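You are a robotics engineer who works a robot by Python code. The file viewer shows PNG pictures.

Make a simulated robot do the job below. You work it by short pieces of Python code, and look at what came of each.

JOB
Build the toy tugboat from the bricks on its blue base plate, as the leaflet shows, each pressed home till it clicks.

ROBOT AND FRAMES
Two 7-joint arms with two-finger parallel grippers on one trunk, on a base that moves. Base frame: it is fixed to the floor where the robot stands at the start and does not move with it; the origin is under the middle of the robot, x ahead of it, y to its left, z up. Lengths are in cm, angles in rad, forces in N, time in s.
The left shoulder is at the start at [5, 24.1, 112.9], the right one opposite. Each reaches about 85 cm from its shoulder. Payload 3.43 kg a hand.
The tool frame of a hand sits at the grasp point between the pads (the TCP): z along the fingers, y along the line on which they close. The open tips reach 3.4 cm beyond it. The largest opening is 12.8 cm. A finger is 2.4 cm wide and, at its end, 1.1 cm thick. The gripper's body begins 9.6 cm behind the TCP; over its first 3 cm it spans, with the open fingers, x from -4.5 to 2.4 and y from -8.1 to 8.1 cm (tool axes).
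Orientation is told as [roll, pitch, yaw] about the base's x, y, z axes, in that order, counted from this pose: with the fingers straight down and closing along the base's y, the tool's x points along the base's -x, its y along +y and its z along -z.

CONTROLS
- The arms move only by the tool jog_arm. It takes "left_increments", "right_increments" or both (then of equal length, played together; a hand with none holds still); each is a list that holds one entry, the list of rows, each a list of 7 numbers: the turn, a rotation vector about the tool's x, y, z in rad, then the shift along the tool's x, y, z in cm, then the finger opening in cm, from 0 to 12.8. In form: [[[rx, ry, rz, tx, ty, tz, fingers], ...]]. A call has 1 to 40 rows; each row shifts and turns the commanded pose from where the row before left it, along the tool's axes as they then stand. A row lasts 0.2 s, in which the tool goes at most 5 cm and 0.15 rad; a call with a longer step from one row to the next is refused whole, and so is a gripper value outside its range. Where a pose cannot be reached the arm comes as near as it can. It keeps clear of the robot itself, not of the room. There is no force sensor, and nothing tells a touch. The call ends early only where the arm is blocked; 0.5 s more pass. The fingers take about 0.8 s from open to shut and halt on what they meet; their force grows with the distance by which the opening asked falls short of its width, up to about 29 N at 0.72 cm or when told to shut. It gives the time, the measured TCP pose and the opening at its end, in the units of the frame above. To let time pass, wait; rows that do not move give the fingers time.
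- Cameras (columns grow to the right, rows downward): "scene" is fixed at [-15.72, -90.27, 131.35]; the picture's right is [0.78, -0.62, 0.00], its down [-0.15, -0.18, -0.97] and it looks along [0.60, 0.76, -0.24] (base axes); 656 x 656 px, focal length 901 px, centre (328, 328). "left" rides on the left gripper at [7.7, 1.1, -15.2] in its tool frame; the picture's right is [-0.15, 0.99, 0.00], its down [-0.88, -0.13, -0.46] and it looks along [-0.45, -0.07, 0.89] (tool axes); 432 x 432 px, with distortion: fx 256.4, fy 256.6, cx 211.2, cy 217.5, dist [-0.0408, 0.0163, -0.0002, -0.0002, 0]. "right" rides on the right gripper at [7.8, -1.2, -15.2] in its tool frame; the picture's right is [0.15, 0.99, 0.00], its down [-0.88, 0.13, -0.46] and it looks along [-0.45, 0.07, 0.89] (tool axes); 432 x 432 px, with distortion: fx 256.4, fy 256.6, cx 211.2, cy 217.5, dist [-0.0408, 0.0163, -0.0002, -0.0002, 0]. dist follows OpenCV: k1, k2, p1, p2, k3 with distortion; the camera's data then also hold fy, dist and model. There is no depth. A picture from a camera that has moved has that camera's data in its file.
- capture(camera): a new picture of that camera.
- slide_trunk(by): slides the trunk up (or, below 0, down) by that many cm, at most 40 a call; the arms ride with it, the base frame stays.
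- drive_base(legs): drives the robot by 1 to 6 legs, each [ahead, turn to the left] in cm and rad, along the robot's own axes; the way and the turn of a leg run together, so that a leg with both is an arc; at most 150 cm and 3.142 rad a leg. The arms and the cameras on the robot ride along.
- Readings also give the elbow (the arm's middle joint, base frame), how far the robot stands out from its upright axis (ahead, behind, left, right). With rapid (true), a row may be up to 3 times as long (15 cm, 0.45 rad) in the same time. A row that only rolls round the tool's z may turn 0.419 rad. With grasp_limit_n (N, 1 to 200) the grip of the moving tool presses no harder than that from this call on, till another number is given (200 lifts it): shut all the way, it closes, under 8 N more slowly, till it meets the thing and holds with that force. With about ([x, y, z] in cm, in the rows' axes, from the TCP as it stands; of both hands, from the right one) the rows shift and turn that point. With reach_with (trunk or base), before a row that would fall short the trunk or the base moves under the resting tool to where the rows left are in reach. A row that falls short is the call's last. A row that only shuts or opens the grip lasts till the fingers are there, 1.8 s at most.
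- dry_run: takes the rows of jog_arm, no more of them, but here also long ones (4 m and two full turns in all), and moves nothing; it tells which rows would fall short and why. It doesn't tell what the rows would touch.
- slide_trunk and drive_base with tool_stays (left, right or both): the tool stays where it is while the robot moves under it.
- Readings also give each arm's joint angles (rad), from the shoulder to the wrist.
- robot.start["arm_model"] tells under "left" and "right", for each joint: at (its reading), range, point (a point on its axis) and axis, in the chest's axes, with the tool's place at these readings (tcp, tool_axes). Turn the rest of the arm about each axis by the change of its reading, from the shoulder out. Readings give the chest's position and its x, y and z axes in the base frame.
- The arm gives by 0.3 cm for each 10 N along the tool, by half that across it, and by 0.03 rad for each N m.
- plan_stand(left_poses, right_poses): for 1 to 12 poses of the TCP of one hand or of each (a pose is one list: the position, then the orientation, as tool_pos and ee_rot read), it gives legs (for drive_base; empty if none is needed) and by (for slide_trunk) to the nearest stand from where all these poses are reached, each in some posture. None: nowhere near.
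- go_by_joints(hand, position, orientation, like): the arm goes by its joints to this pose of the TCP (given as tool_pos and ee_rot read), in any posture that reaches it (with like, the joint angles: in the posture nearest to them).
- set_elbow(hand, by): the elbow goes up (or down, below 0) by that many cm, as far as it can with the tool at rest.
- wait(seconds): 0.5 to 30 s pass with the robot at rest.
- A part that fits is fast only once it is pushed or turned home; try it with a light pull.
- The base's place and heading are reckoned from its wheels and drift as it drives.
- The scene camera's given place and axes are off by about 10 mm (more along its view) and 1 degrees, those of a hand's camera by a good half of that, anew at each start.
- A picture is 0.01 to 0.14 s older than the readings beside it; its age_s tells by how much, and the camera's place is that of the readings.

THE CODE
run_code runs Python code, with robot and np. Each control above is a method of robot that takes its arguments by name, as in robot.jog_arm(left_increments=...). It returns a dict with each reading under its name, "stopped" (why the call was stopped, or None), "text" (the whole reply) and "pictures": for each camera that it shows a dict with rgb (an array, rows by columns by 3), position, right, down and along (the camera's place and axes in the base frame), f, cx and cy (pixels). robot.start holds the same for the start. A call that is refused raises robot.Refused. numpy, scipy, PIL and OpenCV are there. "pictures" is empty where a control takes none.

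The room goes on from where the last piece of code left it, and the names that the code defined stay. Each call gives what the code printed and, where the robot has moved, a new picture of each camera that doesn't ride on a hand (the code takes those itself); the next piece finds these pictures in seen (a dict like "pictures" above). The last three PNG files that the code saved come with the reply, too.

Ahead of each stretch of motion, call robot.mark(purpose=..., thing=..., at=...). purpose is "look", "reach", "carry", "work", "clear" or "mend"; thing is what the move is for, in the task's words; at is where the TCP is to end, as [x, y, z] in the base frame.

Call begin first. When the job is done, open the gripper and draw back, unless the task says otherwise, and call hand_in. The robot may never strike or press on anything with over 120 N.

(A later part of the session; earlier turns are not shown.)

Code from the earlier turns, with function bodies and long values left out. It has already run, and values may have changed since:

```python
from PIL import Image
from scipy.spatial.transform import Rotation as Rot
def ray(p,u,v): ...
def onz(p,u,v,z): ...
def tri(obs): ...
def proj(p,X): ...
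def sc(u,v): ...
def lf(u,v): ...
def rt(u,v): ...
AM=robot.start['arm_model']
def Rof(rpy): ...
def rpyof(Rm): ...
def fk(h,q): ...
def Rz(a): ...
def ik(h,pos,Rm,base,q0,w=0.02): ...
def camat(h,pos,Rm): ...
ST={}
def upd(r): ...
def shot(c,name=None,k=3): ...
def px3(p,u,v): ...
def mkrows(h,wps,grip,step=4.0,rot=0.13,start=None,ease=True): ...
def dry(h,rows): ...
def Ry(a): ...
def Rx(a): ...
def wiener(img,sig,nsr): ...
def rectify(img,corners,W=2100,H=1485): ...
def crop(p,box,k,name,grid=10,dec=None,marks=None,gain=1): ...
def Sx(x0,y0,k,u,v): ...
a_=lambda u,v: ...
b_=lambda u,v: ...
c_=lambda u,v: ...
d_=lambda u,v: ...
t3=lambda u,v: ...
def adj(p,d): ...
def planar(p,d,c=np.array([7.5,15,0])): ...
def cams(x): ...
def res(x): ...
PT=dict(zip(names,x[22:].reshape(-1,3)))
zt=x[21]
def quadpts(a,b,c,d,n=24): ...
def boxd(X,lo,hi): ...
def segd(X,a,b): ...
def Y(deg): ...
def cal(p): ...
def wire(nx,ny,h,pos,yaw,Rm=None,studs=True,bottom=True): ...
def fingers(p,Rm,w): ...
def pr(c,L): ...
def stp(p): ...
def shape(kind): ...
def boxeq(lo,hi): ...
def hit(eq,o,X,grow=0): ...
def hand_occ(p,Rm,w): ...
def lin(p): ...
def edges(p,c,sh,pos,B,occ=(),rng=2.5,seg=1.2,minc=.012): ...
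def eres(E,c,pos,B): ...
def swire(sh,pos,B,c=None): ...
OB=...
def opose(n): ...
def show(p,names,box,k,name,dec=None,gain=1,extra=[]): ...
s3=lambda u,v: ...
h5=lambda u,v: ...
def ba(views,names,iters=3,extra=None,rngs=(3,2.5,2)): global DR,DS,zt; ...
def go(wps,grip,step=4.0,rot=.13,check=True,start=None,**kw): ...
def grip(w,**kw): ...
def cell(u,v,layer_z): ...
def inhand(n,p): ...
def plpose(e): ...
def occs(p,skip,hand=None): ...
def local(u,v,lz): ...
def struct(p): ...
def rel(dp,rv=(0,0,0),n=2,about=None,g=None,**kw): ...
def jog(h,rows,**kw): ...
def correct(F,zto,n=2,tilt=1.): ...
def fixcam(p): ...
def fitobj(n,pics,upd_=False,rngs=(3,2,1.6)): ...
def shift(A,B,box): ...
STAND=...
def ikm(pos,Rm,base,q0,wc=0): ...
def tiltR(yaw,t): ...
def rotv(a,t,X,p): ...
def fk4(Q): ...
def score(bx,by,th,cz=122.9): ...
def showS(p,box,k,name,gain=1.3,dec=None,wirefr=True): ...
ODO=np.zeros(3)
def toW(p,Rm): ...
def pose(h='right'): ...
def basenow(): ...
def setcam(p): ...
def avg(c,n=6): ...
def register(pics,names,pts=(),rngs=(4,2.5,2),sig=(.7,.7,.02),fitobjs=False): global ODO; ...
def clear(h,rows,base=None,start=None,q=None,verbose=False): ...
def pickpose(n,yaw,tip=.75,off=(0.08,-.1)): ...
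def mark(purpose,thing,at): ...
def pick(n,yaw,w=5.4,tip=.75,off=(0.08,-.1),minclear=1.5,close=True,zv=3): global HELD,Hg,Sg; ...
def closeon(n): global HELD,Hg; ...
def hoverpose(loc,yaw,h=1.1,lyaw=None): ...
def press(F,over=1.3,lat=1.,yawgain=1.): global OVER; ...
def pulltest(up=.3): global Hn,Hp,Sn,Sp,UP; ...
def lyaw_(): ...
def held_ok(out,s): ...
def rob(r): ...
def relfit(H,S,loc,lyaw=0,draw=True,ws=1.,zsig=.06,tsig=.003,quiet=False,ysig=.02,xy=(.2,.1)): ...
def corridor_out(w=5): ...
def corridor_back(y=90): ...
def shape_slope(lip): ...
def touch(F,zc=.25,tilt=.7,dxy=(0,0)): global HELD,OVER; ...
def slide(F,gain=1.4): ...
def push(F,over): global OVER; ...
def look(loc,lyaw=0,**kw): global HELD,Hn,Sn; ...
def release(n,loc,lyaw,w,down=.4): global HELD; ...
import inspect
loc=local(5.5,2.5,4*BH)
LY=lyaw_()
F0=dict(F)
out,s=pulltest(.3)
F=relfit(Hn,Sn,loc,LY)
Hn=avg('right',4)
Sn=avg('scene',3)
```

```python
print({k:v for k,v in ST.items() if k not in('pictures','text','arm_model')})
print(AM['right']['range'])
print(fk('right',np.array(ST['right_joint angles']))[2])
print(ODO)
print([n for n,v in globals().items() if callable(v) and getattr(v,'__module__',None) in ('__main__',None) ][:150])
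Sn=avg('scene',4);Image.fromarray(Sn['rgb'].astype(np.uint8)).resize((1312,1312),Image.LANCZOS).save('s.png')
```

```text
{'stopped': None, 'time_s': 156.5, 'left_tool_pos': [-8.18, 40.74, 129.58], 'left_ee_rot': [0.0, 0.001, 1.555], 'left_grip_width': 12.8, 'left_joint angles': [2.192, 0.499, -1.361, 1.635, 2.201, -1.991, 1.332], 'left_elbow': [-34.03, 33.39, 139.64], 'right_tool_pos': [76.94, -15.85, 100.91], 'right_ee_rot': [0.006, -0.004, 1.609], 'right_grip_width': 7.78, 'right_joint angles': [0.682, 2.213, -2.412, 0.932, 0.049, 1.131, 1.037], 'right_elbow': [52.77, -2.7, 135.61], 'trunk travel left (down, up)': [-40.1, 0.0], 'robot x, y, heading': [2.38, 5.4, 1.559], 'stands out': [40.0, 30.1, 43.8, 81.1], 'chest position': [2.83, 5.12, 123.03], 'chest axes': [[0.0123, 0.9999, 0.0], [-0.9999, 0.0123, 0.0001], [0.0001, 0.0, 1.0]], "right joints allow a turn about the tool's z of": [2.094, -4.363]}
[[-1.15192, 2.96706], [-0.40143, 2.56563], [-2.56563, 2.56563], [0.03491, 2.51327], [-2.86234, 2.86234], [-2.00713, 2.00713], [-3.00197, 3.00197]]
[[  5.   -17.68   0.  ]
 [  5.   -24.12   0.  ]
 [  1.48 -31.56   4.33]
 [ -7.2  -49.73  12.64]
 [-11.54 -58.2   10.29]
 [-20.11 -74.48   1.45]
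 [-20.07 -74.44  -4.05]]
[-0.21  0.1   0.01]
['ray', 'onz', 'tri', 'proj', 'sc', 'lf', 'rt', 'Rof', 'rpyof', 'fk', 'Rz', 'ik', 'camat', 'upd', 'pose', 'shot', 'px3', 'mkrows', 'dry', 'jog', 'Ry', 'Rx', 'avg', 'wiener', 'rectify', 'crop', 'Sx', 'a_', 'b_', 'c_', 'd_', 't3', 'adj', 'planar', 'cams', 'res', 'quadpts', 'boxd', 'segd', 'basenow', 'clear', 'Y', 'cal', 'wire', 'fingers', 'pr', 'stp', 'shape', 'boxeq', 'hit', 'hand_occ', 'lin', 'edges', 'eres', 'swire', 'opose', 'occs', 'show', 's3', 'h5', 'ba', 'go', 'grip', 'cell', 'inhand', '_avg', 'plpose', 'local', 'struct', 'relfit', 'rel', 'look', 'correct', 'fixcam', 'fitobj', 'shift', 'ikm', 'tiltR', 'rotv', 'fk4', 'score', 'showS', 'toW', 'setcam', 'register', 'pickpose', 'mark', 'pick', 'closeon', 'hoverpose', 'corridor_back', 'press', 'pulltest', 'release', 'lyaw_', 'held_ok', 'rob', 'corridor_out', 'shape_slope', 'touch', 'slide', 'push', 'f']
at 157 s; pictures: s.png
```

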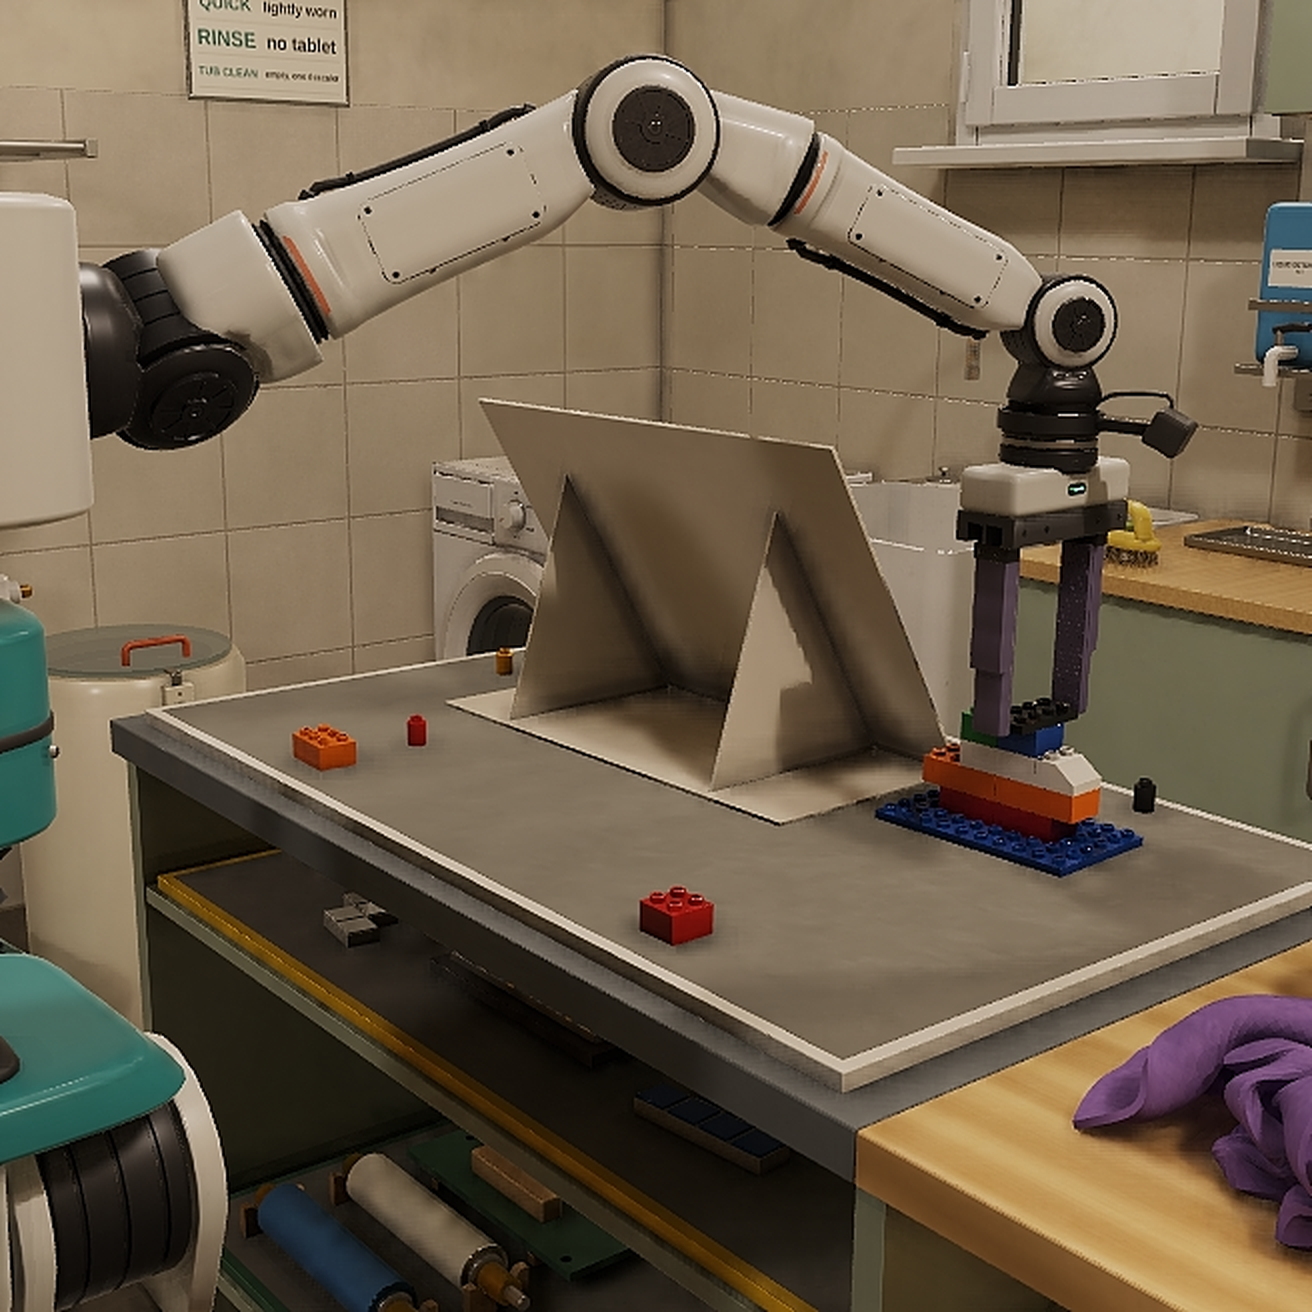

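```python
def YL(yaw,a): return Y(yaw)@Rot.from_rotvec([0,-np.radians(a),0]).as_matrix()
def roundpose(n,Rg,h=.95,xo=-.15):
    return np.array([OB[n][1],OB[n][2],zt+h])-Rg@[xo,-.1,3.4]
Rg=YL(270,8);pg=roundpose('brown',Rg);print(pg,Rg[:,2])
p,Rm=pose()
w1=[((p[0],p[1],103.8),Rm,7.8,2.5),((75.5,-14.5,111),Y(112),5.5,3.5),((73,-8,120),Y(150),4,3.5),((72,3,122.5),Y(185),4)]
rows=mkrows('right',w1,4,rot=.14);print(len(rows),dry('right',rows));q1=clear('right',rows,verbose=True)
for d in (18,25):
    b=np.array(basenow());b[1]+=d;st=(np.array([72,3+d,122.5]),Y(185))
    w2=[((73,44,122),Y(232),4),((74.8,52,112),YL(262,5),4),((75.1,49,100),Rg,4),(pg+[0,.5,2.5],Rg,4),(pg,Rg,4)]
    rows=mkrows('right',w2,4,rot=.14,start=st);print(d,len(rows));clear('right',rows,base=b,start=st,q=q1,verbose=True)
```

```text
[75.17 46.07 93.3 ] [-0.   -0.14 -0.99]
13 every row is in reach
[ 76.9 -14.7 103.3] [11.1  8.1 15.3 10.8 12.7 -0. ] [ 0.64  2.24 -2.38  0.92  0.05  1.18  1.03] lim 3 0.18 elb [ 52.  -2. 137.]
[ 76.7 -14.6 106.2] [11.   8.7 16.  11.5 14.8 -0. ] [ 0.6   2.29 -2.33  0.92  0.02  1.23  0.93] lim 3 0.24 elb [ 51.  -2. 138.]
[ 75.9 -14.6 109.3] [10.7  9.6 16.9 12.5 17.3 -0. ] [ 0.55  2.35 -2.27  0.95 -0.01  1.27  0.81] lim 2 0.22 elb [ 50.  -2. 140.]
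[ 75.3 -14.4 111.9] [10.2 10.6 17.9 13.7 19.3 -0. ] [ 0.52  2.4  -2.22  0.96 -0.04  1.31  0.69] lim 2 0.17 elb [ 49.  -2. 141.]
[ 74.7 -13.7 114.1] [ 9.3 11.3 18.4 14.6 20.9 -0. ] [ 0.48  2.45 -2.16  0.98 -0.07  1.34  0.57] lim 2 0.12 elb [ 48.  -1. 143.]
[ 74.1 -12.3 116.3] [ 8.  12.  18.6 15.3 22.4 -0. ] [ 0.44  2.49 -2.1   1.02 -0.09  1.37  0.47] lim 2 0.07 elb [ 47.  -1. 144.]
[ 73.6 -10.7 118.1] [ 6.5 12.8 18.8 16.  23.6 -0. ] [ 0.35  2.52 -2.09  1.05 -0.02  1.38  0.32] lim 2 0.05 elb [ 46.   1. 145.]
[ 73.2  -8.9 119.5] [ 5.2 13.7 19.  16.5 24.5 -0. ] [ 0.22  2.52 -2.12  1.09  0.11  1.4   0.14] lim 2 0.05 elb [ 46.   4. 146.]
[ 72.8  -7.1 120.4] [ 4.1 14.5 19.2 16.9 25.1 -0. ] [ 0.12  2.52 -2.13  1.13  0.21  1.41 -0.03] lim 2 0.05 elb [ 46.   7. 147.]
[ 72.6  -5.  121.2] [ 3.4 15.2 19.5 17.2 25.7 -0. ] [ 0.    2.52 -2.13  1.17  0.32  1.43 -0.19] lim 2 0.05 elb [ 46.   9. 147.]
[ 72.3  -2.6 121.9] [ 3.3 15.9 19.9 17.7 26.2 -0. ] [-0.12  2.52 -2.13  1.21  0.43  1.46 -0.36] lim 2 0.05 elb [ 46.  12. 147.]
[ 72.1   0.1 122.3] [ 3.6 16.3 20.3 18.1 26.6 -0. ] [-0.25  2.52 -2.12  1.24  0.53  1.49 -0.51] lim 2 0.05 elb [ 46.  15. 147.]
[ 72.    3.  122.5] [ 3.7 16.5 20.4 18.3 26.7 -0. ] [-0.38  2.52 -2.11  1.27  0.64  1.53 -0.67] lim 2 0.05 elb [ 46.  18. 146.]
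clear fingers,body,cam,wrist,forearm,-ikerr [ 3.34  8.09 15.33 10.82 12.71 -0.  ] at [10  0  0  0  0  7] q_end [-0.38  2.52 -2.11  1.27  0.64  1.53 -0.67] elb [ 46.19  18.4  145.78]
18 15
Traceback (most recent call last):
  File "code102", line 11, in <module>
    rows=mkrows('right',w2,4,rot=.14,start=st);print(d,len(rows));clear('right',rows,base=b,start=st,q=q1,verbose=True)
                                                                  ~~~~~^^^^^^^^^^^^^^^^^^^^^^^^^^^^^^^^^^^^^^^^^^^^^^^^
  File "code38", line 33, in clear
    p,Rm=start if start else pose(h);q=np.array(ST[h+'_joint angles']) if q is None else q;base=base or basenow();out=[]
                                                                                                ^^^^^^^^^^^^^^^^^
ValueError: The truth value of an array with more than one element is ambiguous. Use a.any() or a.all()
at 157 s; pictures: scene
```

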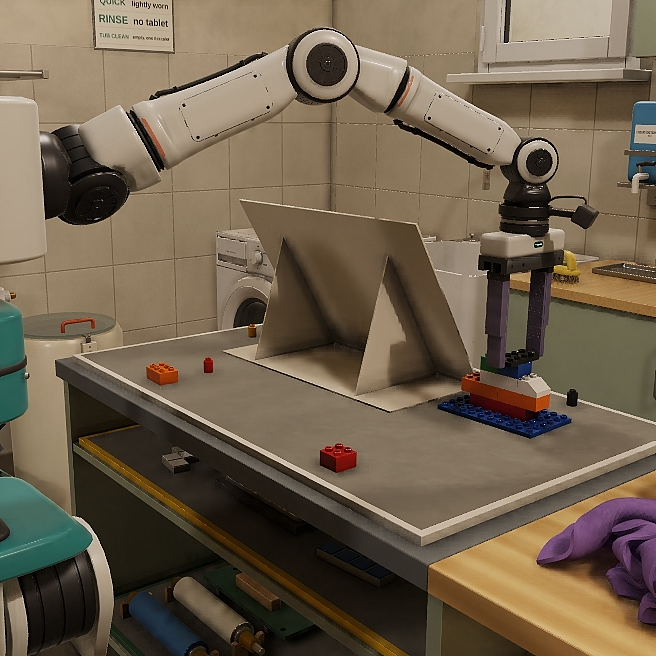

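```python
w1=[((p[0],p[1],103.8),Rm,7.8,2.5),((77,-13.5,110.5),Y(112),5.5,3.5),((77.5,-6,118),Y(150),4,3.5),((78,6,119.5),Y(185),4)]
rows=mkrows('right',w1,4,rot=.14);print(len(rows),dry('right',rows));q1=clear('right',rows,verbose=True)
for d in (18,25):
    b=list(basenow());b[1]+=d;st=(np.array([78,6+d,119.5]),Y(185))
    w2=[((77,42,119),Y(228),4),((75.5,51,111),YL(260,5),4),((75.1,48.5,100),Rg,4),(pg+[0,.5,2.5],Rg,4),(pg,Rg,4)]
    rows=mkrows('right',w2,4,rot=.14,start=st);print(d,len(rows));clear('right',rows,base=b,start=st,q=q1,verbose=True)
```

```text
13 every row is in reach
[ 76.9 -14.7 103.3] [11.1  8.1 15.3 10.8 12.7 -0. ] [ 0.64  2.24 -2.38  0.92  0.05  1.18  1.03] lim 3 0.18 elb [ 52.  -2. 137.]
[ 77.  -14.5 106.1] [10.8  8.6 15.9 11.5 14.7 -0. ] [ 0.6   2.28 -2.33  0.91  0.02  1.23  0.94] lim 3 0.24 elb [ 51.  -2. 138.]
[ 77.  -13.9 109. ] [10.3  9.2 16.6 12.3 16.7 -0. ] [ 0.56  2.31 -2.27  0.9  -0.    1.29  0.83] lim 2 0.25 elb [ 51.  -1. 139.]
[ 77.  -13.2 111.3] [ 9.7 10.  17.3 13.1 18.2 -0. ] [ 0.53  2.34 -2.22  0.89 -0.03  1.33  0.71] lim 2 0.22 elb [ 50.  -1. 140.]
[ 77.1 -12.1 113.2] [ 8.9 10.6 17.8 13.9 19.5 -0. ] [ 0.5   2.36 -2.16  0.88 -0.05  1.37  0.61] lim 2 0.2 elb [ 50.  -1. 141.]
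[ 77.2 -10.6 115. ] [ 8.1 11.3 18.2 14.5 20.7 -0. ] [ 0.46  2.38 -2.1   0.88 -0.08  1.4   0.51] lim 2 0.18 elb [ 49.  -0. 142.]
[ 77.3  -8.9 116.6] [ 7.3 12.  18.5 15.1 21.7 -0. ] [ 0.42  2.4  -2.03  0.89 -0.1   1.43  0.41] lim 2 0.16 elb [ 49.   1. 142.]
[ 77.4  -7.  117.6] [ 6.6 12.6 18.8 15.6 22.5 -0. ] [ 0.39  2.42 -1.96  0.9  -0.12  1.44  0.32] lim 2 0.15 elb [ 49.   1. 143.]
[ 77.6  -5.  118.3] [ 6.1 12.9 18.8 15.8 22.9 -0. ] [ 0.36  2.43 -1.89  0.92 -0.14  1.45  0.23] lim 2 0.14 elb [ 48.   2. 144.]
[ 77.7  -2.7 118.7] [ 5.7 13.2 19.  16.1 23.4 -0. ] [ 0.32  2.44 -1.82  0.95 -0.16  1.45  0.15] lim 2 0.13 elb [ 48.   3. 144.]
[ 77.8  -0.  119.1] [ 5.8 13.6 19.3 16.6 23.8 -0. ] [ 0.29  2.45 -1.74  0.98 -0.17  1.44  0.07] lim 2 0.12 elb [ 48.   4. 145.]
[ 77.9   2.9 119.4] [ 6.4 13.9 19.8 16.9 24.1 -0. ] [ 0.25  2.45 -1.66  1.   -0.19  1.44  0.  ] lim 2 0.11 elb [ 48.   5. 145.]
[ 78.    6.  119.5] [ 6.5 14.  19.8 17.  24.2 -0. ] [ 0.21  2.45 -1.58  1.01 -0.21  1.44 -0.06] lim 2 0.12 elb [ 48.   6. 145.]
clear fingers,body,cam,wrist,forearm,-ikerr [ 5.74  8.09 15.33 10.83 12.72 -0.  ] at [9 0 0 0 0 8] q_end [ 0.21  2.45 -1.58  1.01 -0.21  1.44 -0.06] elb [ 48.01   5.66 145.1 ]
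18 15
[ 77.9  27.6 119.5] [ 6.1 13.8 19.6 17.  24.2 -0. ] [ 0.16  2.45 -1.48  1.03 -0.22  1.43 -0.11] lim 2 0.12 elb [ 48.  25. 145.]
[ 77.8  31.1 119.4] [ 5.5 13.5 19.2 17.  24.1 -0. ] [ 0.11  2.44 -1.39  1.04 -0.23  1.43 -0.17] lim 2 0.13 elb [ 48.  26. 145.]
[ 77.6  34.3 119.4] [ 5.1 13.3 18.8 16.8 24.  -0. ] [ 0.07  2.43 -1.3   1.03 -0.25  1.43 -0.23] lim 2 0.14 elb [ 48.  27. 145.]
[ 77.4  37.3 119.3] [ 4.7 13.2 18.5 16.7 23.9 -0. ] [ 0.02  2.41 -1.21  1.02 -0.26  1.44 -0.3 ] lim 2 0.15 elb [ 49.  29. 145.]
[ 77.2  40.1 119.1] [ 5.1 13.2 18.6 16.5 23.7 -0. ] [-0.02  2.4  -1.13  1.   -0.28  1.45 -0.37] lim 2 0.17 elb [ 49.  30. 145.]
[ 76.9  42.7 118.9] [ 6.1 13.2 18.9 16.5 23.4 -0. ] [-0.08  2.37 -1.04  0.97 -0.29  1.46 -0.45] lim 2 0.19 elb [ 49.  31. 144.]
[ 76.6  45.4 117.9] [ 7.3 12.9 19.1 16.2 22.6 -0. ] [-0.16  2.35 -0.95  0.93 -0.31  1.47 -0.52] lim 2 0.22 elb [ 50.  33. 143.]
[ 76.2  48.1 116. ] [ 8.6 12.3 19.  15.7 21.4 -0. ] [-0.24  2.32 -0.85  0.91 -0.33  1.46 -0.59] lim 2 0.25 elb [ 50.  34. 142.]
[ 75.8  50.1 113.7] [ 9.7 11.6 18.7 15.1 20.  -0. ] [-0.32  2.29 -0.77  0.91 -0.35  1.43 -0.67] lim 2 0.27 elb [ 51.  36. 141.]
[ 75.5  51.  111.1] [10.1 10.4 17.8 14.2 18.5 -0. ] [-0.37  2.27 -0.72  0.93 -0.38  1.39 -0.77] lim 2 0.3 elb [ 51.  37. 140.]
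[ 75.3  50.7 108.1] [ 9.4  8.8 16.1 12.4 16.3 -0. ] [-0.38  2.24 -0.71  0.99 -0.41  1.31 -0.8 ] lim 2 0.32 elb [ 52.  37. 139.]
[ 75.2  49.7 104.2] [ 8.3  7.3 14.4 10.4 13.4 -0. ] [-0.4   2.21 -0.72  1.06 -0.44  1.22 -0.83] lim 2 0.36 elb [ 52.  36. 138.]
[ 75.1  48.6 100.3] [ 7.2  6.  12.9  8.6 10.4 -0. ] [-0.42  2.16 -0.72  1.11 -0.47  1.13 -0.87] lim 2 0.41 elb [ 53.  36. 137.]
[75.2 47.  96.9] [ 6.   4.3 11.3  6.4  7.4 -0. ] [-0.43  2.11 -0.74  1.15 -0.49  1.05 -0.88] lim 2 0.45 elb [ 54.  36. 136.]
[75.2 46.1 93.3] [ 5.6  3.3 10.3  5.   4.7 -0. ] [-0.48  2.05 -0.72  1.16 -0.51  0.98 -0.87] lim 2 0.51 elb [ 55.  36. 134.]
clear fingers,body,cam,wrist,forearm,-ikerr [ 4.69  3.33 10.28  4.99  4.67 -0.  ] at [ 3 14 14 14 14  6] q_end [-0.48  2.05 -0.72  1.16 -0.51  0.98 -0.87] elb [ 54.73  35.78 134.02]
25 15
[ 77.9  32.8 119.5] [ 6.1 13.8 19.7 17.1 24.2 -0. ] [ 0.19  2.45 -1.52  1.03 -0.23  1.43 -0.14] lim 2 0.12 elb [ 48.  31. 145.]
[ 77.8  34.7 119.4] [ 5.6 13.5 19.3 17.  24.1 -0. ] [ 0.18  2.45 -1.46  1.04 -0.25  1.43 -0.22] lim 2 0.12 elb [ 48.  31. 145.]
[ 77.6  36.6 119.4] [ 5.1 13.4 18.9 16.8 24.1 -0. ] [ 0.17  2.45 -1.4   1.05 -0.28  1.43 -0.3 ] lim 2 0.12 elb [ 48.  32. 145.]
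[ 77.4  38.6 119.3] [ 5.  13.3 18.7 16.7 24.  -0. ] [ 0.15  2.44 -1.34  1.07 -0.3   1.43 -0.38] lim 2 0.12 elb [ 48.  32. 145.]
[ 77.2  40.5 119.1] [ 5.3 13.2 18.7 16.5 23.8 -0. ] [ 0.14  2.44 -1.28  1.07 -0.32  1.42 -0.46] lim 2 0.13 elb [ 48.  33. 145.]
[ 76.9  42.6 118.9] [ 6.  13.2 18.9 16.4 23.6 -0. ] [ 0.11  2.42 -1.22  1.07 -0.34  1.43 -0.54] lim 2 0.14 elb [ 48.  34. 145.]
[ 76.6  45.1 117.9] [ 7.  12.8 18.9 16.1 23.  -0. ] [ 0.06  2.4  -1.14  1.07 -0.37  1.42 -0.6 ] lim 2 0.17 elb [ 49.  35. 145.]
[ 76.2  47.8 116. ] [ 8.4 12.1 18.8 15.6 22.  -0. ] [ 0.01  2.37 -1.06  1.09 -0.4   1.4  -0.66] lim 2 0.2 elb [ 50.  36. 144.]
[ 75.8  50.  113.7] [ 9.6 11.5 18.6 15.  20.7 -0. ] [-0.05  2.33 -0.98  1.1  -0.43  1.36 -0.72] lim 2 0.24 elb [ 50.  37. 143.]
[ 75.5  51.  111.1] [10.1 10.4 17.8 14.2 19.2 -0. ] [-0.08  2.29 -0.94  1.13 -0.47  1.32 -0.8 ] lim 2 0.27 elb [ 51.  38. 142.]
[ 75.3  50.7 108.1] [ 9.4  8.8 16.1 12.4 17.  -0. ] [-0.08  2.26 -0.95  1.19 -0.51  1.24 -0.83] lim 2 0.3 elb [ 52.  38. 141.]
[ 75.2  49.7 104.2] [ 8.3  7.3 14.4 10.4 14.  -0. ] [-0.09  2.22 -0.97  1.25 -0.55  1.15 -0.86] lim 2 0.35 elb [ 52.  38. 140.]
[ 75.1  48.6 100.3] [ 7.2  6.  12.9  8.6 10.9 -0. ] [-0.09  2.17 -1.    1.29 -0.59  1.06 -0.9 ] lim 2 0.4 elb [ 53.  38. 139.]
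[75.2 47.  96.9] [ 6.   4.3 11.3  6.4  7.9 -0. ] [-0.09  2.12 -1.05  1.31 -0.6   0.98 -0.91] lim 2 0.45 elb [ 54.  38. 138.]
[75.2 46.1 93.3] [ 5.6  3.3 10.3  5.   5.3 -0. ] [-0.1   2.05 -1.07  1.3  -0.61  0.91 -0.91] lim 2 0.52 elb [ 55.  38. 136.]
clear fingers,body,cam,wrist,forearm,-ikerr [ 5.02  3.33 10.28  4.99  5.32 -0.  ] at [ 3 14 14 14 14 11] q_end [-0.1   2.05 -1.07  1.3  -0.61  0.91 -0.91] elb [ 54.97  37.63 135.59]
at 157 s; pictures: scene
```

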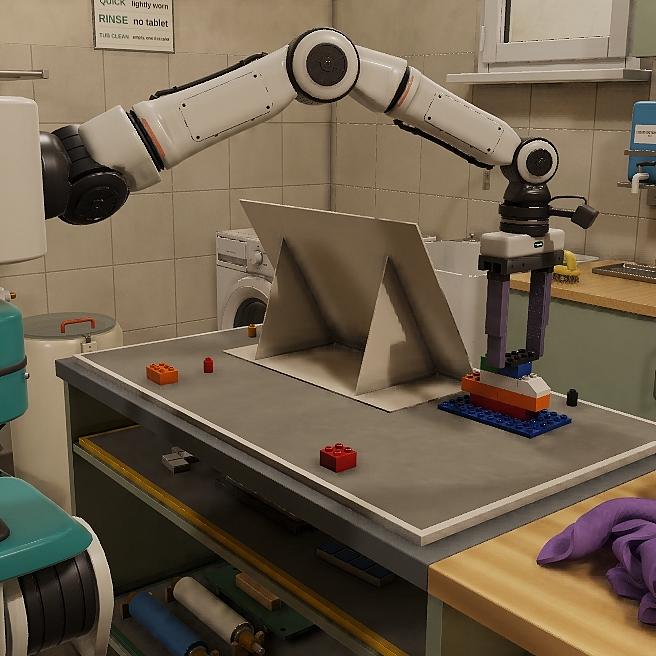

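```python
mark('clear','black 2x4 plate',(78,6,119.5))
go(w1,4,rot=.14)
HL=avg('right',5);crop(HL,(0,0,432,432),3,'a')
Sn=avg('scene',4);fitobj('plate',[Sn],True);showS(Sn,(430,330,590,450),7,'b')
```

```text
t 159.9 [78.33, 4.87, 119.66] [-0.001, 0.002, -3.065] grip 4.01 elb [48.29, 4.47, 145.12] q [0.222, 2.449, -1.56, 1.009, -0.23, 1.443, -0.049]
   err [0.04 0.08 0.16] [ 1. -2.  4.] mrad
plate [ 77.27 -13.33] 3.01 [(42, 0.18)]
at 160 s; pictures: scene, a.png, b.png
```

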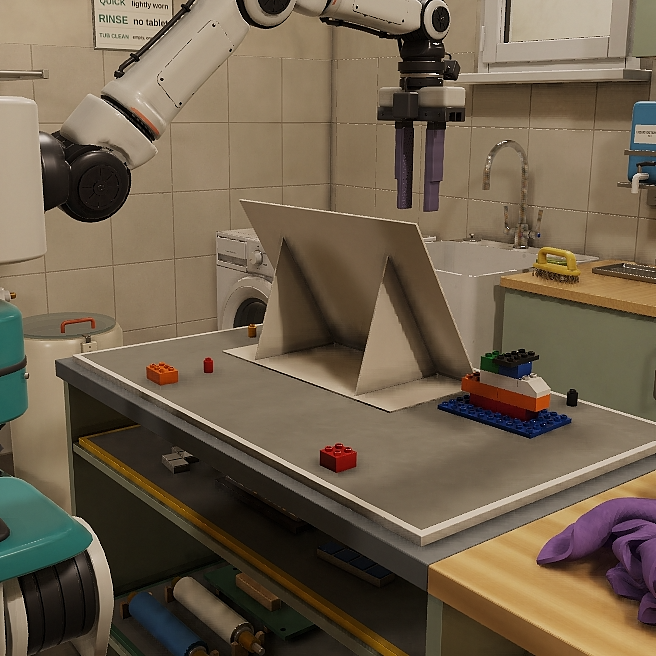

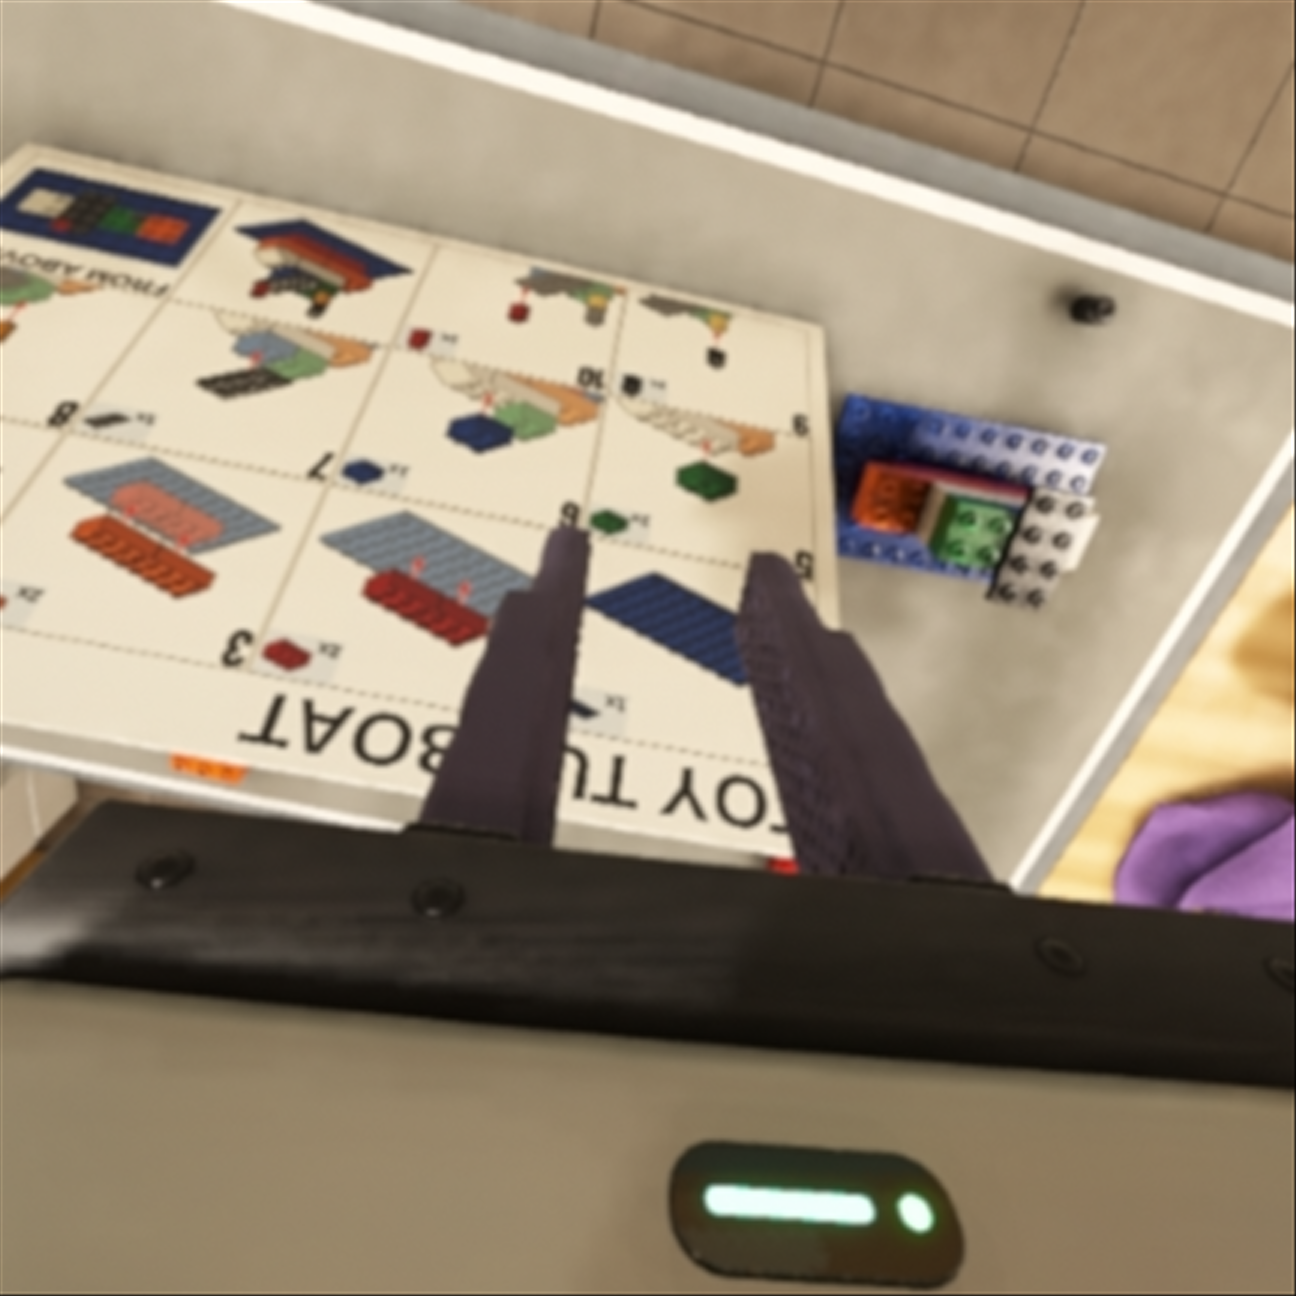

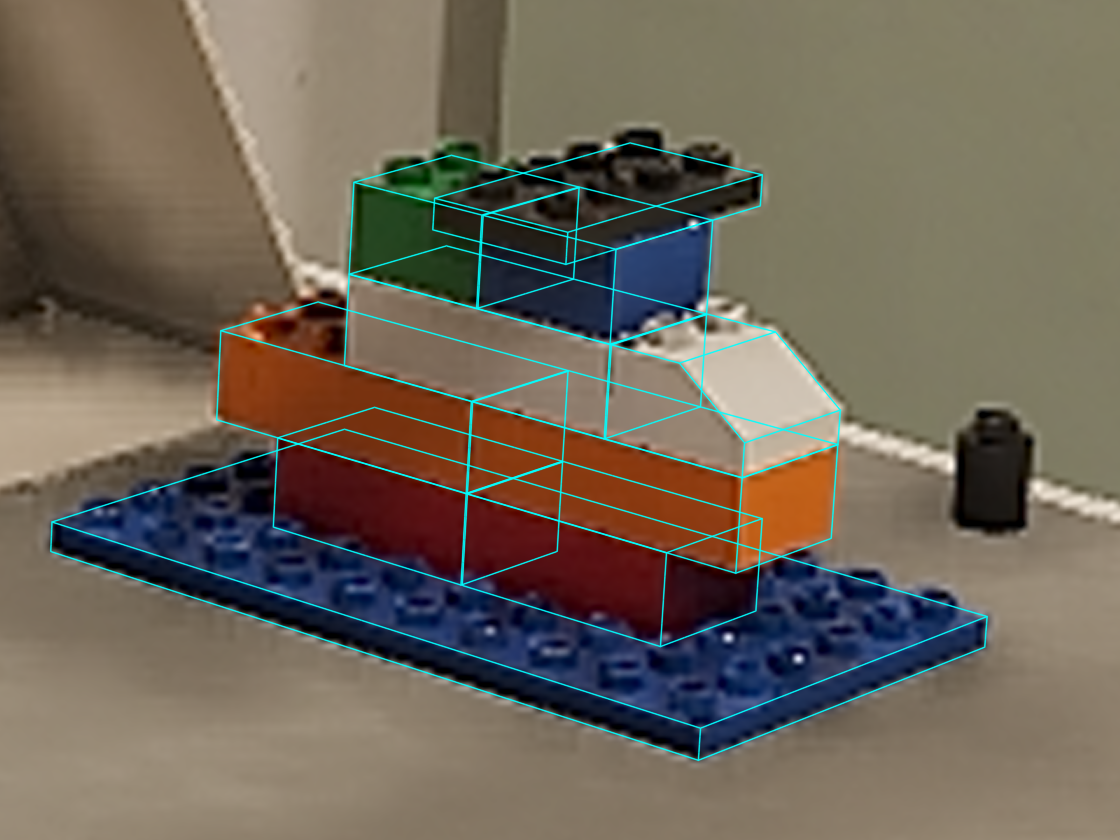

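```python
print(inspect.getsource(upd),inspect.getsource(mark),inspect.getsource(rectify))
mark('reach','amber round brick',(78,28,119.6))
r=upd(robot.drive_base(legs=[[22,0]]));print(r['stopped'],basenow(),pose()[0])
HL2=avg('right',6);crop(HL2,(0,0,432,300),3,'a')
```

```text
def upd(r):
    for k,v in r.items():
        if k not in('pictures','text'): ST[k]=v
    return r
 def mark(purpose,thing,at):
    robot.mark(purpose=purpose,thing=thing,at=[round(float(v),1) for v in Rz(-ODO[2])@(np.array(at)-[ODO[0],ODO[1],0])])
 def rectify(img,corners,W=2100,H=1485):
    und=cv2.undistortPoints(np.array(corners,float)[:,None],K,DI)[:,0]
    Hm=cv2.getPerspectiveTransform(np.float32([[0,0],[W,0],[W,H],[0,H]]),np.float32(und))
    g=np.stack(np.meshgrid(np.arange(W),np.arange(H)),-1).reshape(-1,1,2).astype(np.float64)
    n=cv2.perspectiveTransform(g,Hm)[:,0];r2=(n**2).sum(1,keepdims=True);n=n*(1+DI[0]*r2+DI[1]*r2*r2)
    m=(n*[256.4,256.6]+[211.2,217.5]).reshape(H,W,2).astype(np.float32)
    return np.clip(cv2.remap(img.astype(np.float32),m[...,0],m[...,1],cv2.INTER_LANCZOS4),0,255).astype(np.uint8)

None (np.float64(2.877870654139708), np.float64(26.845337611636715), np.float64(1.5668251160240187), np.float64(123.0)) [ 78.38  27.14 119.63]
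at 162 s; pictures: scene, a.png
```

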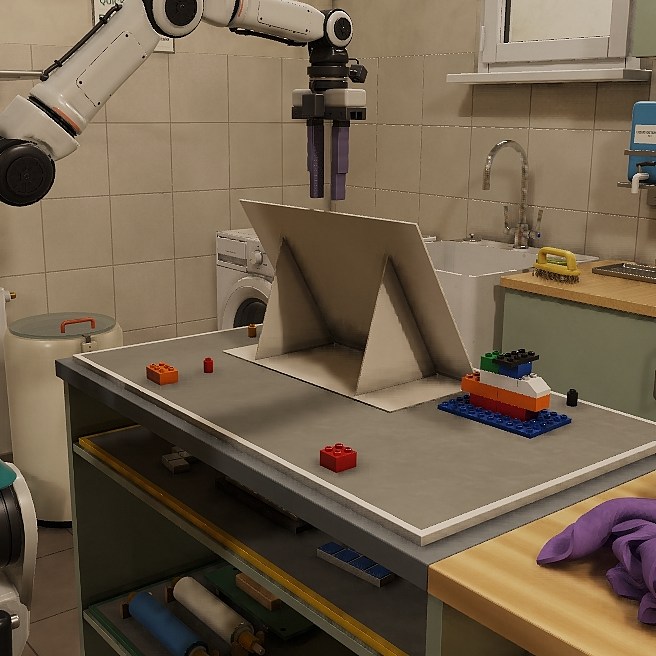

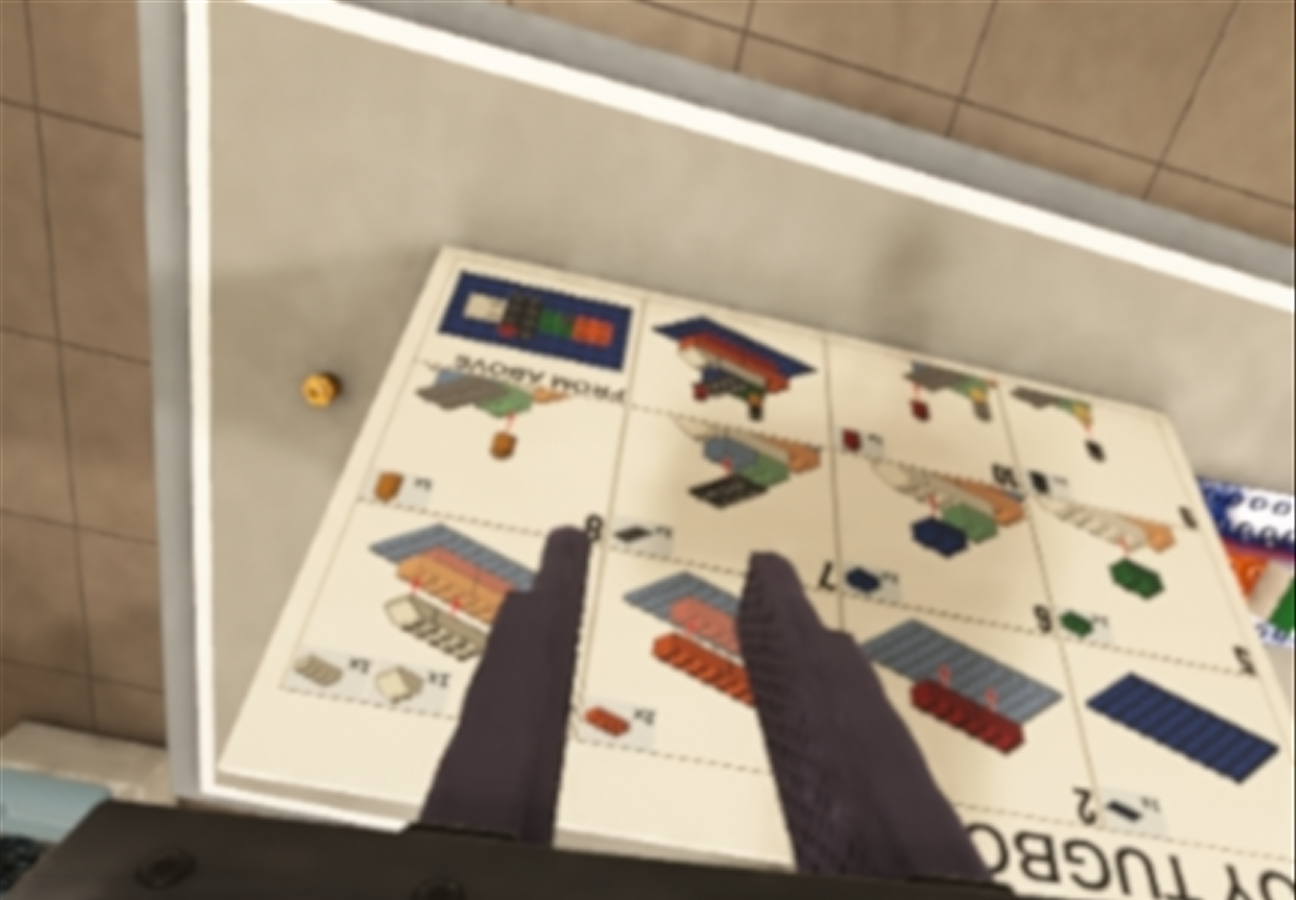

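```python
cn=np.array([[1290,860],[218,770],[446,246],[1165,413]])/3
c=cal(HL2)
print(proj(c,[[OB['brown'][1],OB['brown'][2],zt+1]])*3, proj(c,[[68.7,39.4,115.6],[84.6,39.4,89.6],[84.6,-2.45,89.6]])*3)
print({k:v for k,v in PT.items()})
a=crop(HL2,(130,80,380,180),6,None,dec=(1,.01));Image.fromarray(a[::-1,::-1]).save('a.png')
uv=proj(c,STAND[::3]);uv=uv[(uv>0).all(1)&(uv<432).all(1)]
crop(HL2,(0,0,432,300),3,'b',marks=list(uv)+swire(OB['brown'][0],*opose('brown'),c))
```

```text
[[319.73 390.88]] [[ 213.53  773.25]
 [ 447.04  231.28]
 [1165.09  414.67]]
{'topL': array([ 68.66,  39.42, 115.74]), 'topR': array([ 69.44,  -2.45, 115.58]), 'botR': array([84.67, -2.02, 89.43]), 'baseFR': array([65.32, -2.7 , 89.25]), 'baseFL': array([64.37, 39.45, 89.5 ]), 'supL': array([65.78, 31.05, 89.35]), 'supR': array([66.17,  5.68, 89.43]), 'trayFR': array([ 42.59, -31.86,  89.29]), 'trayFL': array([43.1 , 53.87, 88.91]), 'green': array([59.1 , 44.88, 91.41]), 'blue': array([56.66, 21.9 , 91.45]), 'or23': array([47.85, 30.95, 91.48]), 'white': array([46.88, 45.28, 91.44]), 'redB': array([66.04, 46.45, 91.41]), 'redA': array([60.72,  3.03, 91.43]), 'redr': array([55.89, 30.54, 91.54]), 'brown': array([74.72, 45.46, 91.49]), 'blackp': array([47.53, -2.13, 90.11]), 'slope': array([ 47.1 , -22.09,  91.59]), 'orA': array([ 52.02, -13.02,  91.45]), 'orB': array([ 65.82, -19.16,  91.42])}
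at 162 s; pictures: a.png, b.png
```

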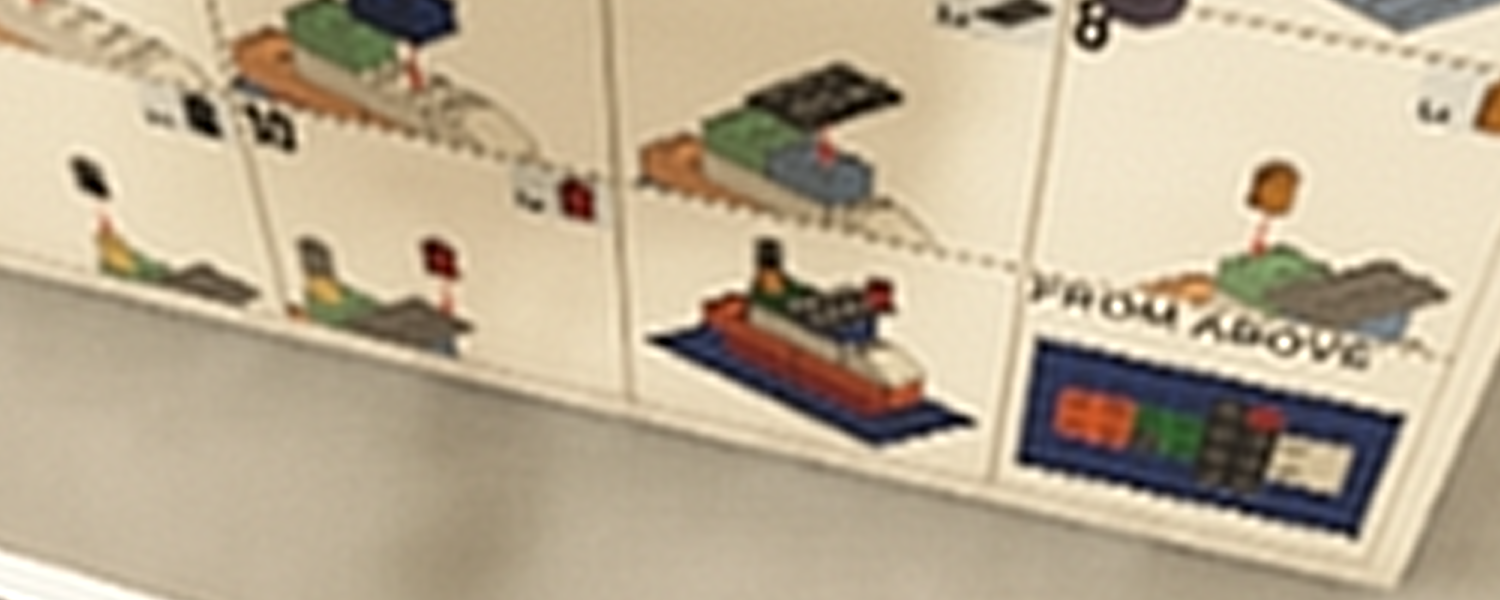

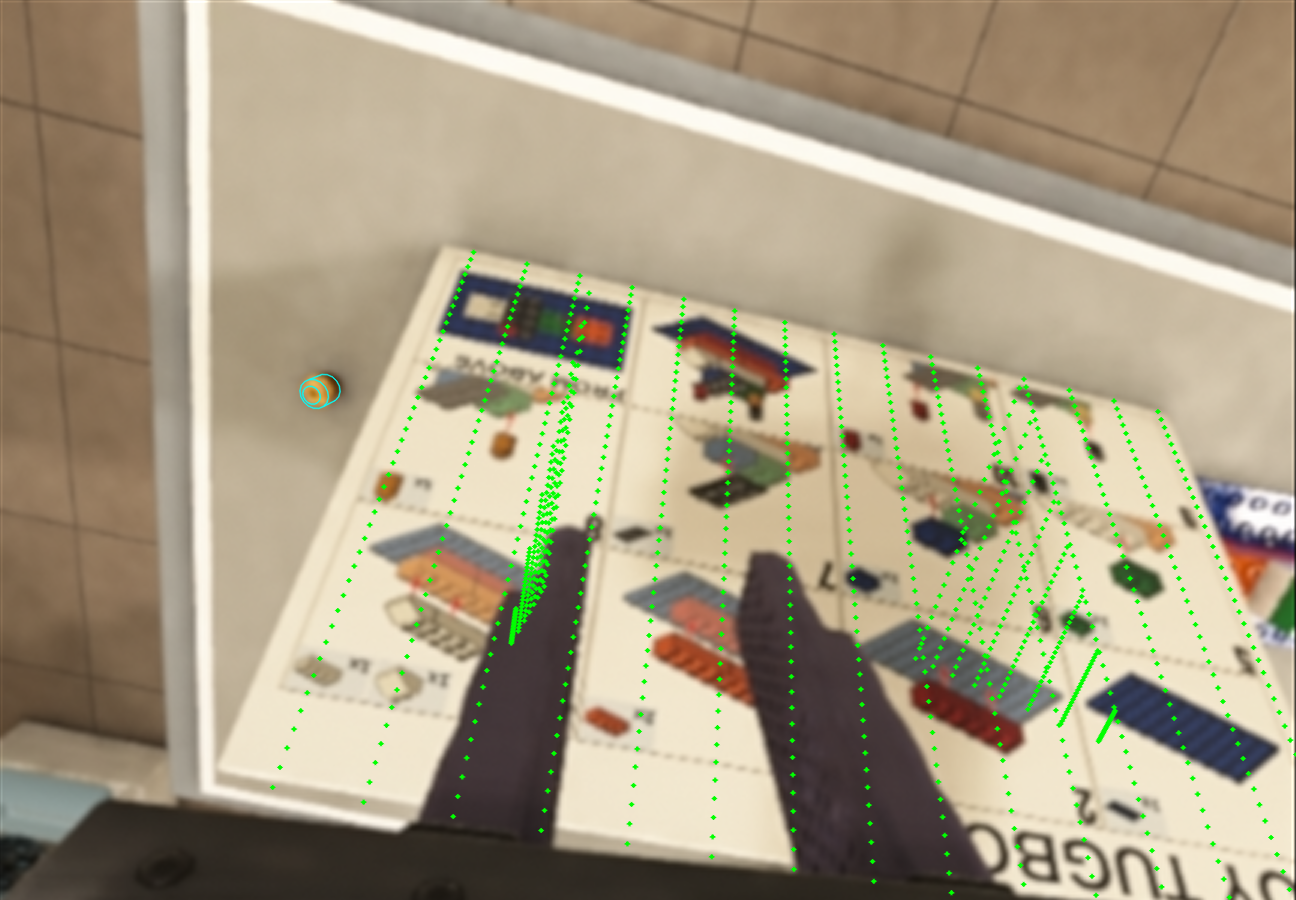

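```python
Rg=YL(270,8);pg=roundpose('brown',Rg)
w2=[((77.2,42,118.5),Y(228),4),((75.5,50.5,110),YL(260,5),4),((75.1,48.3,100),Rg,4,3.5),(pg+[0,.7,3.3],Rg,4,2.5)]
rows=mkrows('right',w2,4,rot=.14);print(len(rows));clear('right',rows)
mark('reach','amber round brick',pg)
go(w2,4,rot=.14)
Ha=avg('right',4);fitobj('brown',[Ha],False)
show(Ha,['brown'],(110,80,330,300),4,'a');crop(Ha,(0,0,432,432),2,'b',marks=[u for u in proj(cal(Ha),STAND) if (u>0).all() and (u<432).all()][:400])
```

```text
14
clear fingers,body,cam,wrist,forearm,-ikerr [ 5.09  4.09 11.04  6.17  7.3  -0.  ] at [ 3 13 13 13 13 10] q_end [-0.22  2.1  -0.9   1.26 -0.6   1.01 -0.86] elb [ 54.56  35.97 136.71]
t 165.1 [75.88, 45.41, 96.55] [-0.001, -0.134, -1.581] grip 4.01 elb [55.41, 34.53, 136.88] q [-0.204, 2.096, -0.901, 1.269, -0.609, 1.004, -0.855]
   err [-0.16 -0.19 -0.05] [6. 1. 4.] mrad
brown [75.26 45.08] -0.16 [(21, 0.52)]
at 165 s; pictures: scene, a.png, b.png
```

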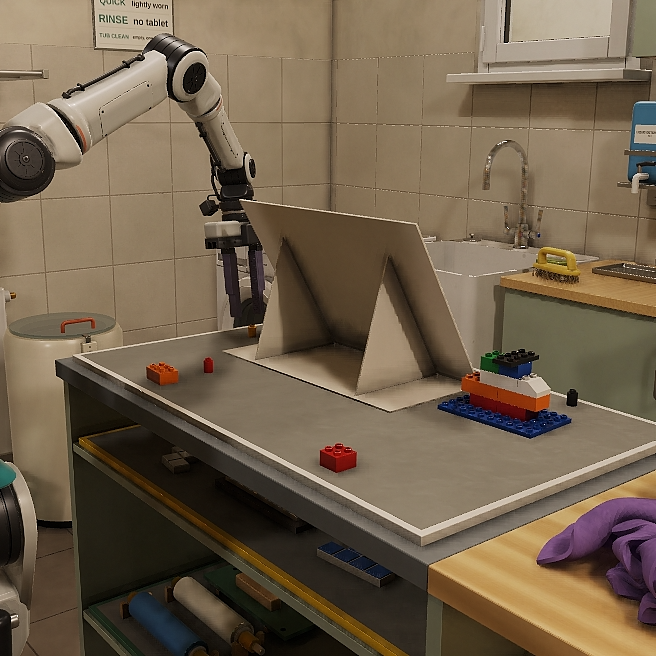

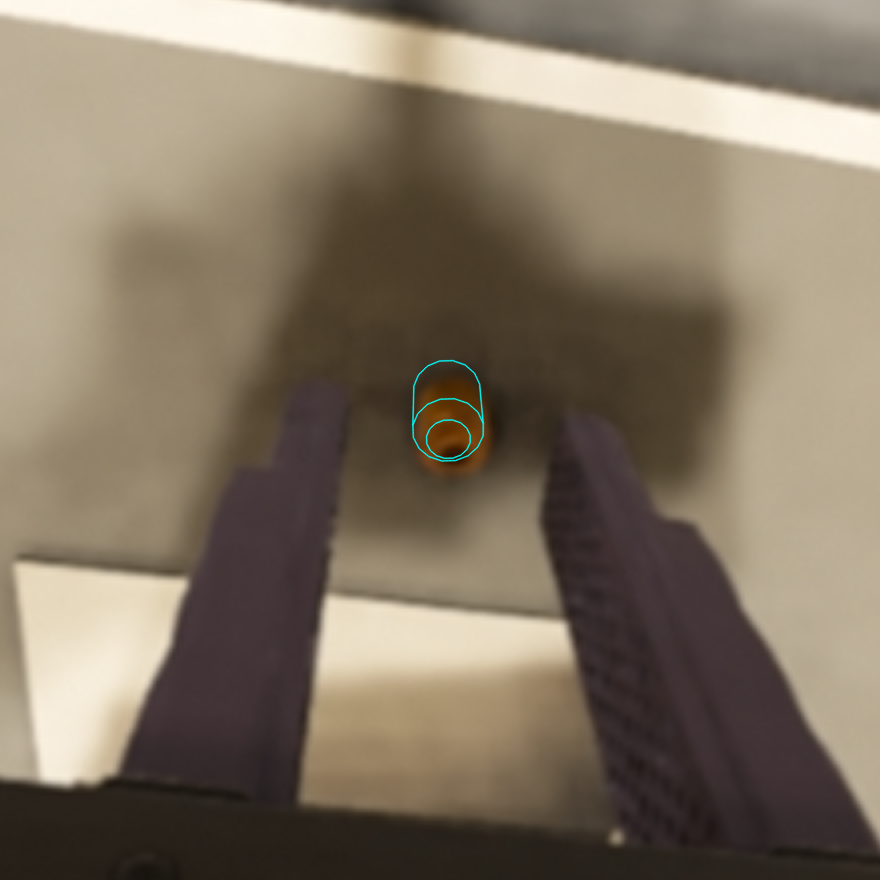

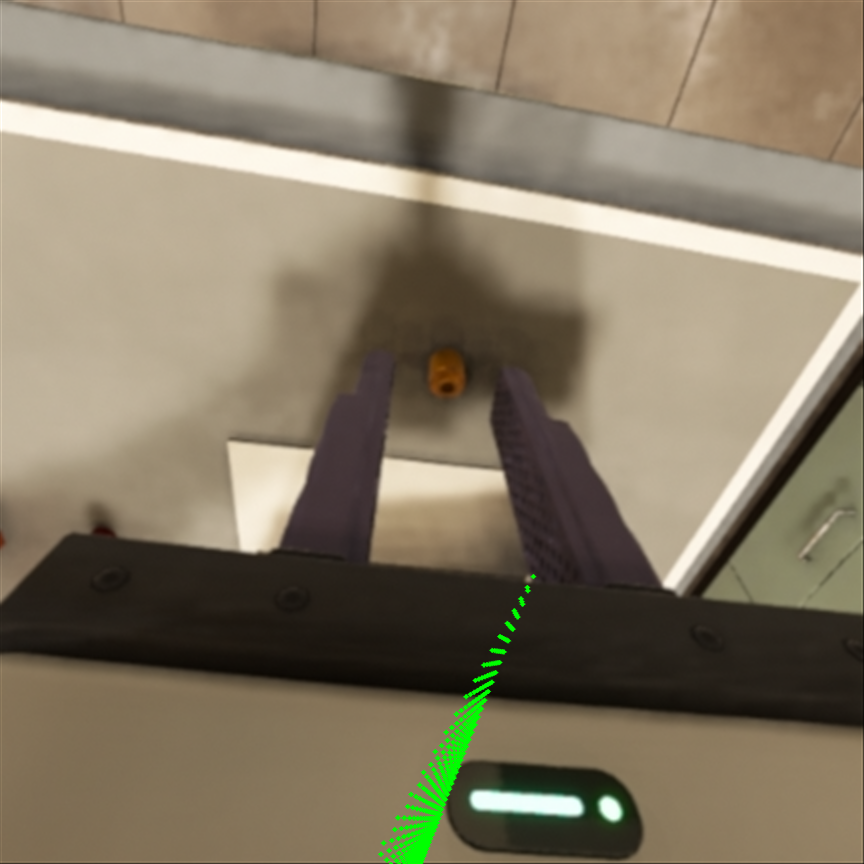

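```python
fitobj('brown',[Ha],True)
pg=roundpose('brown',Rg,h=.95,xo=-.1);print(pg)
clear('right',mkrows('right',[(pg,Rg,3.4,1.5)],3.4))
mark('reach','amber round brick',pg)
go([(pg,Rg,3.4,1.5)],3.4)
Hg=avg('right',6);Sg=avg('scene',4);fitobj('brown',[Hg],True)
pp,Rm=stp(Hg);print(Rm.T@(opose('brown')[0]-pp))
show(Hg,['brown'],(170,135,280,245),8,'a',gain=1.5);crop(Hg,(170,135,280,245),8,'b',gain=1.5)
```

```text
brown [75.26 45.08] -0.16 [(21, 0.52)]
[75.36 45.65 93.31]
clear fingers,body,cam,wrist,forearm,-ikerr [ 5.21  2.91  9.86  4.62  4.61 -0.  ] at [2 2 2 2 2 2] q_end [-0.23  2.03 -0.9   1.25 -0.63  0.95 -0.85] elb [ 55.47  35.58 134.83]
t 166.1 [76.33, 44.67, 93.35] [-0.002, -0.143, -1.586] grip 3.39 elb [56.05, 34.84, 134.49] q [-0.244, 2.023, -0.883, 1.236, -0.637, 0.967, -0.85]
   err [0.11 0.2  0.04] [-3.  2. -1.] mrad
brown [75.31 45.11] -1.31 [(22, 0.52)]
[ 0.03 -0.19  4.34]
at 166 s; pictures: scene, a.png, b.png
```

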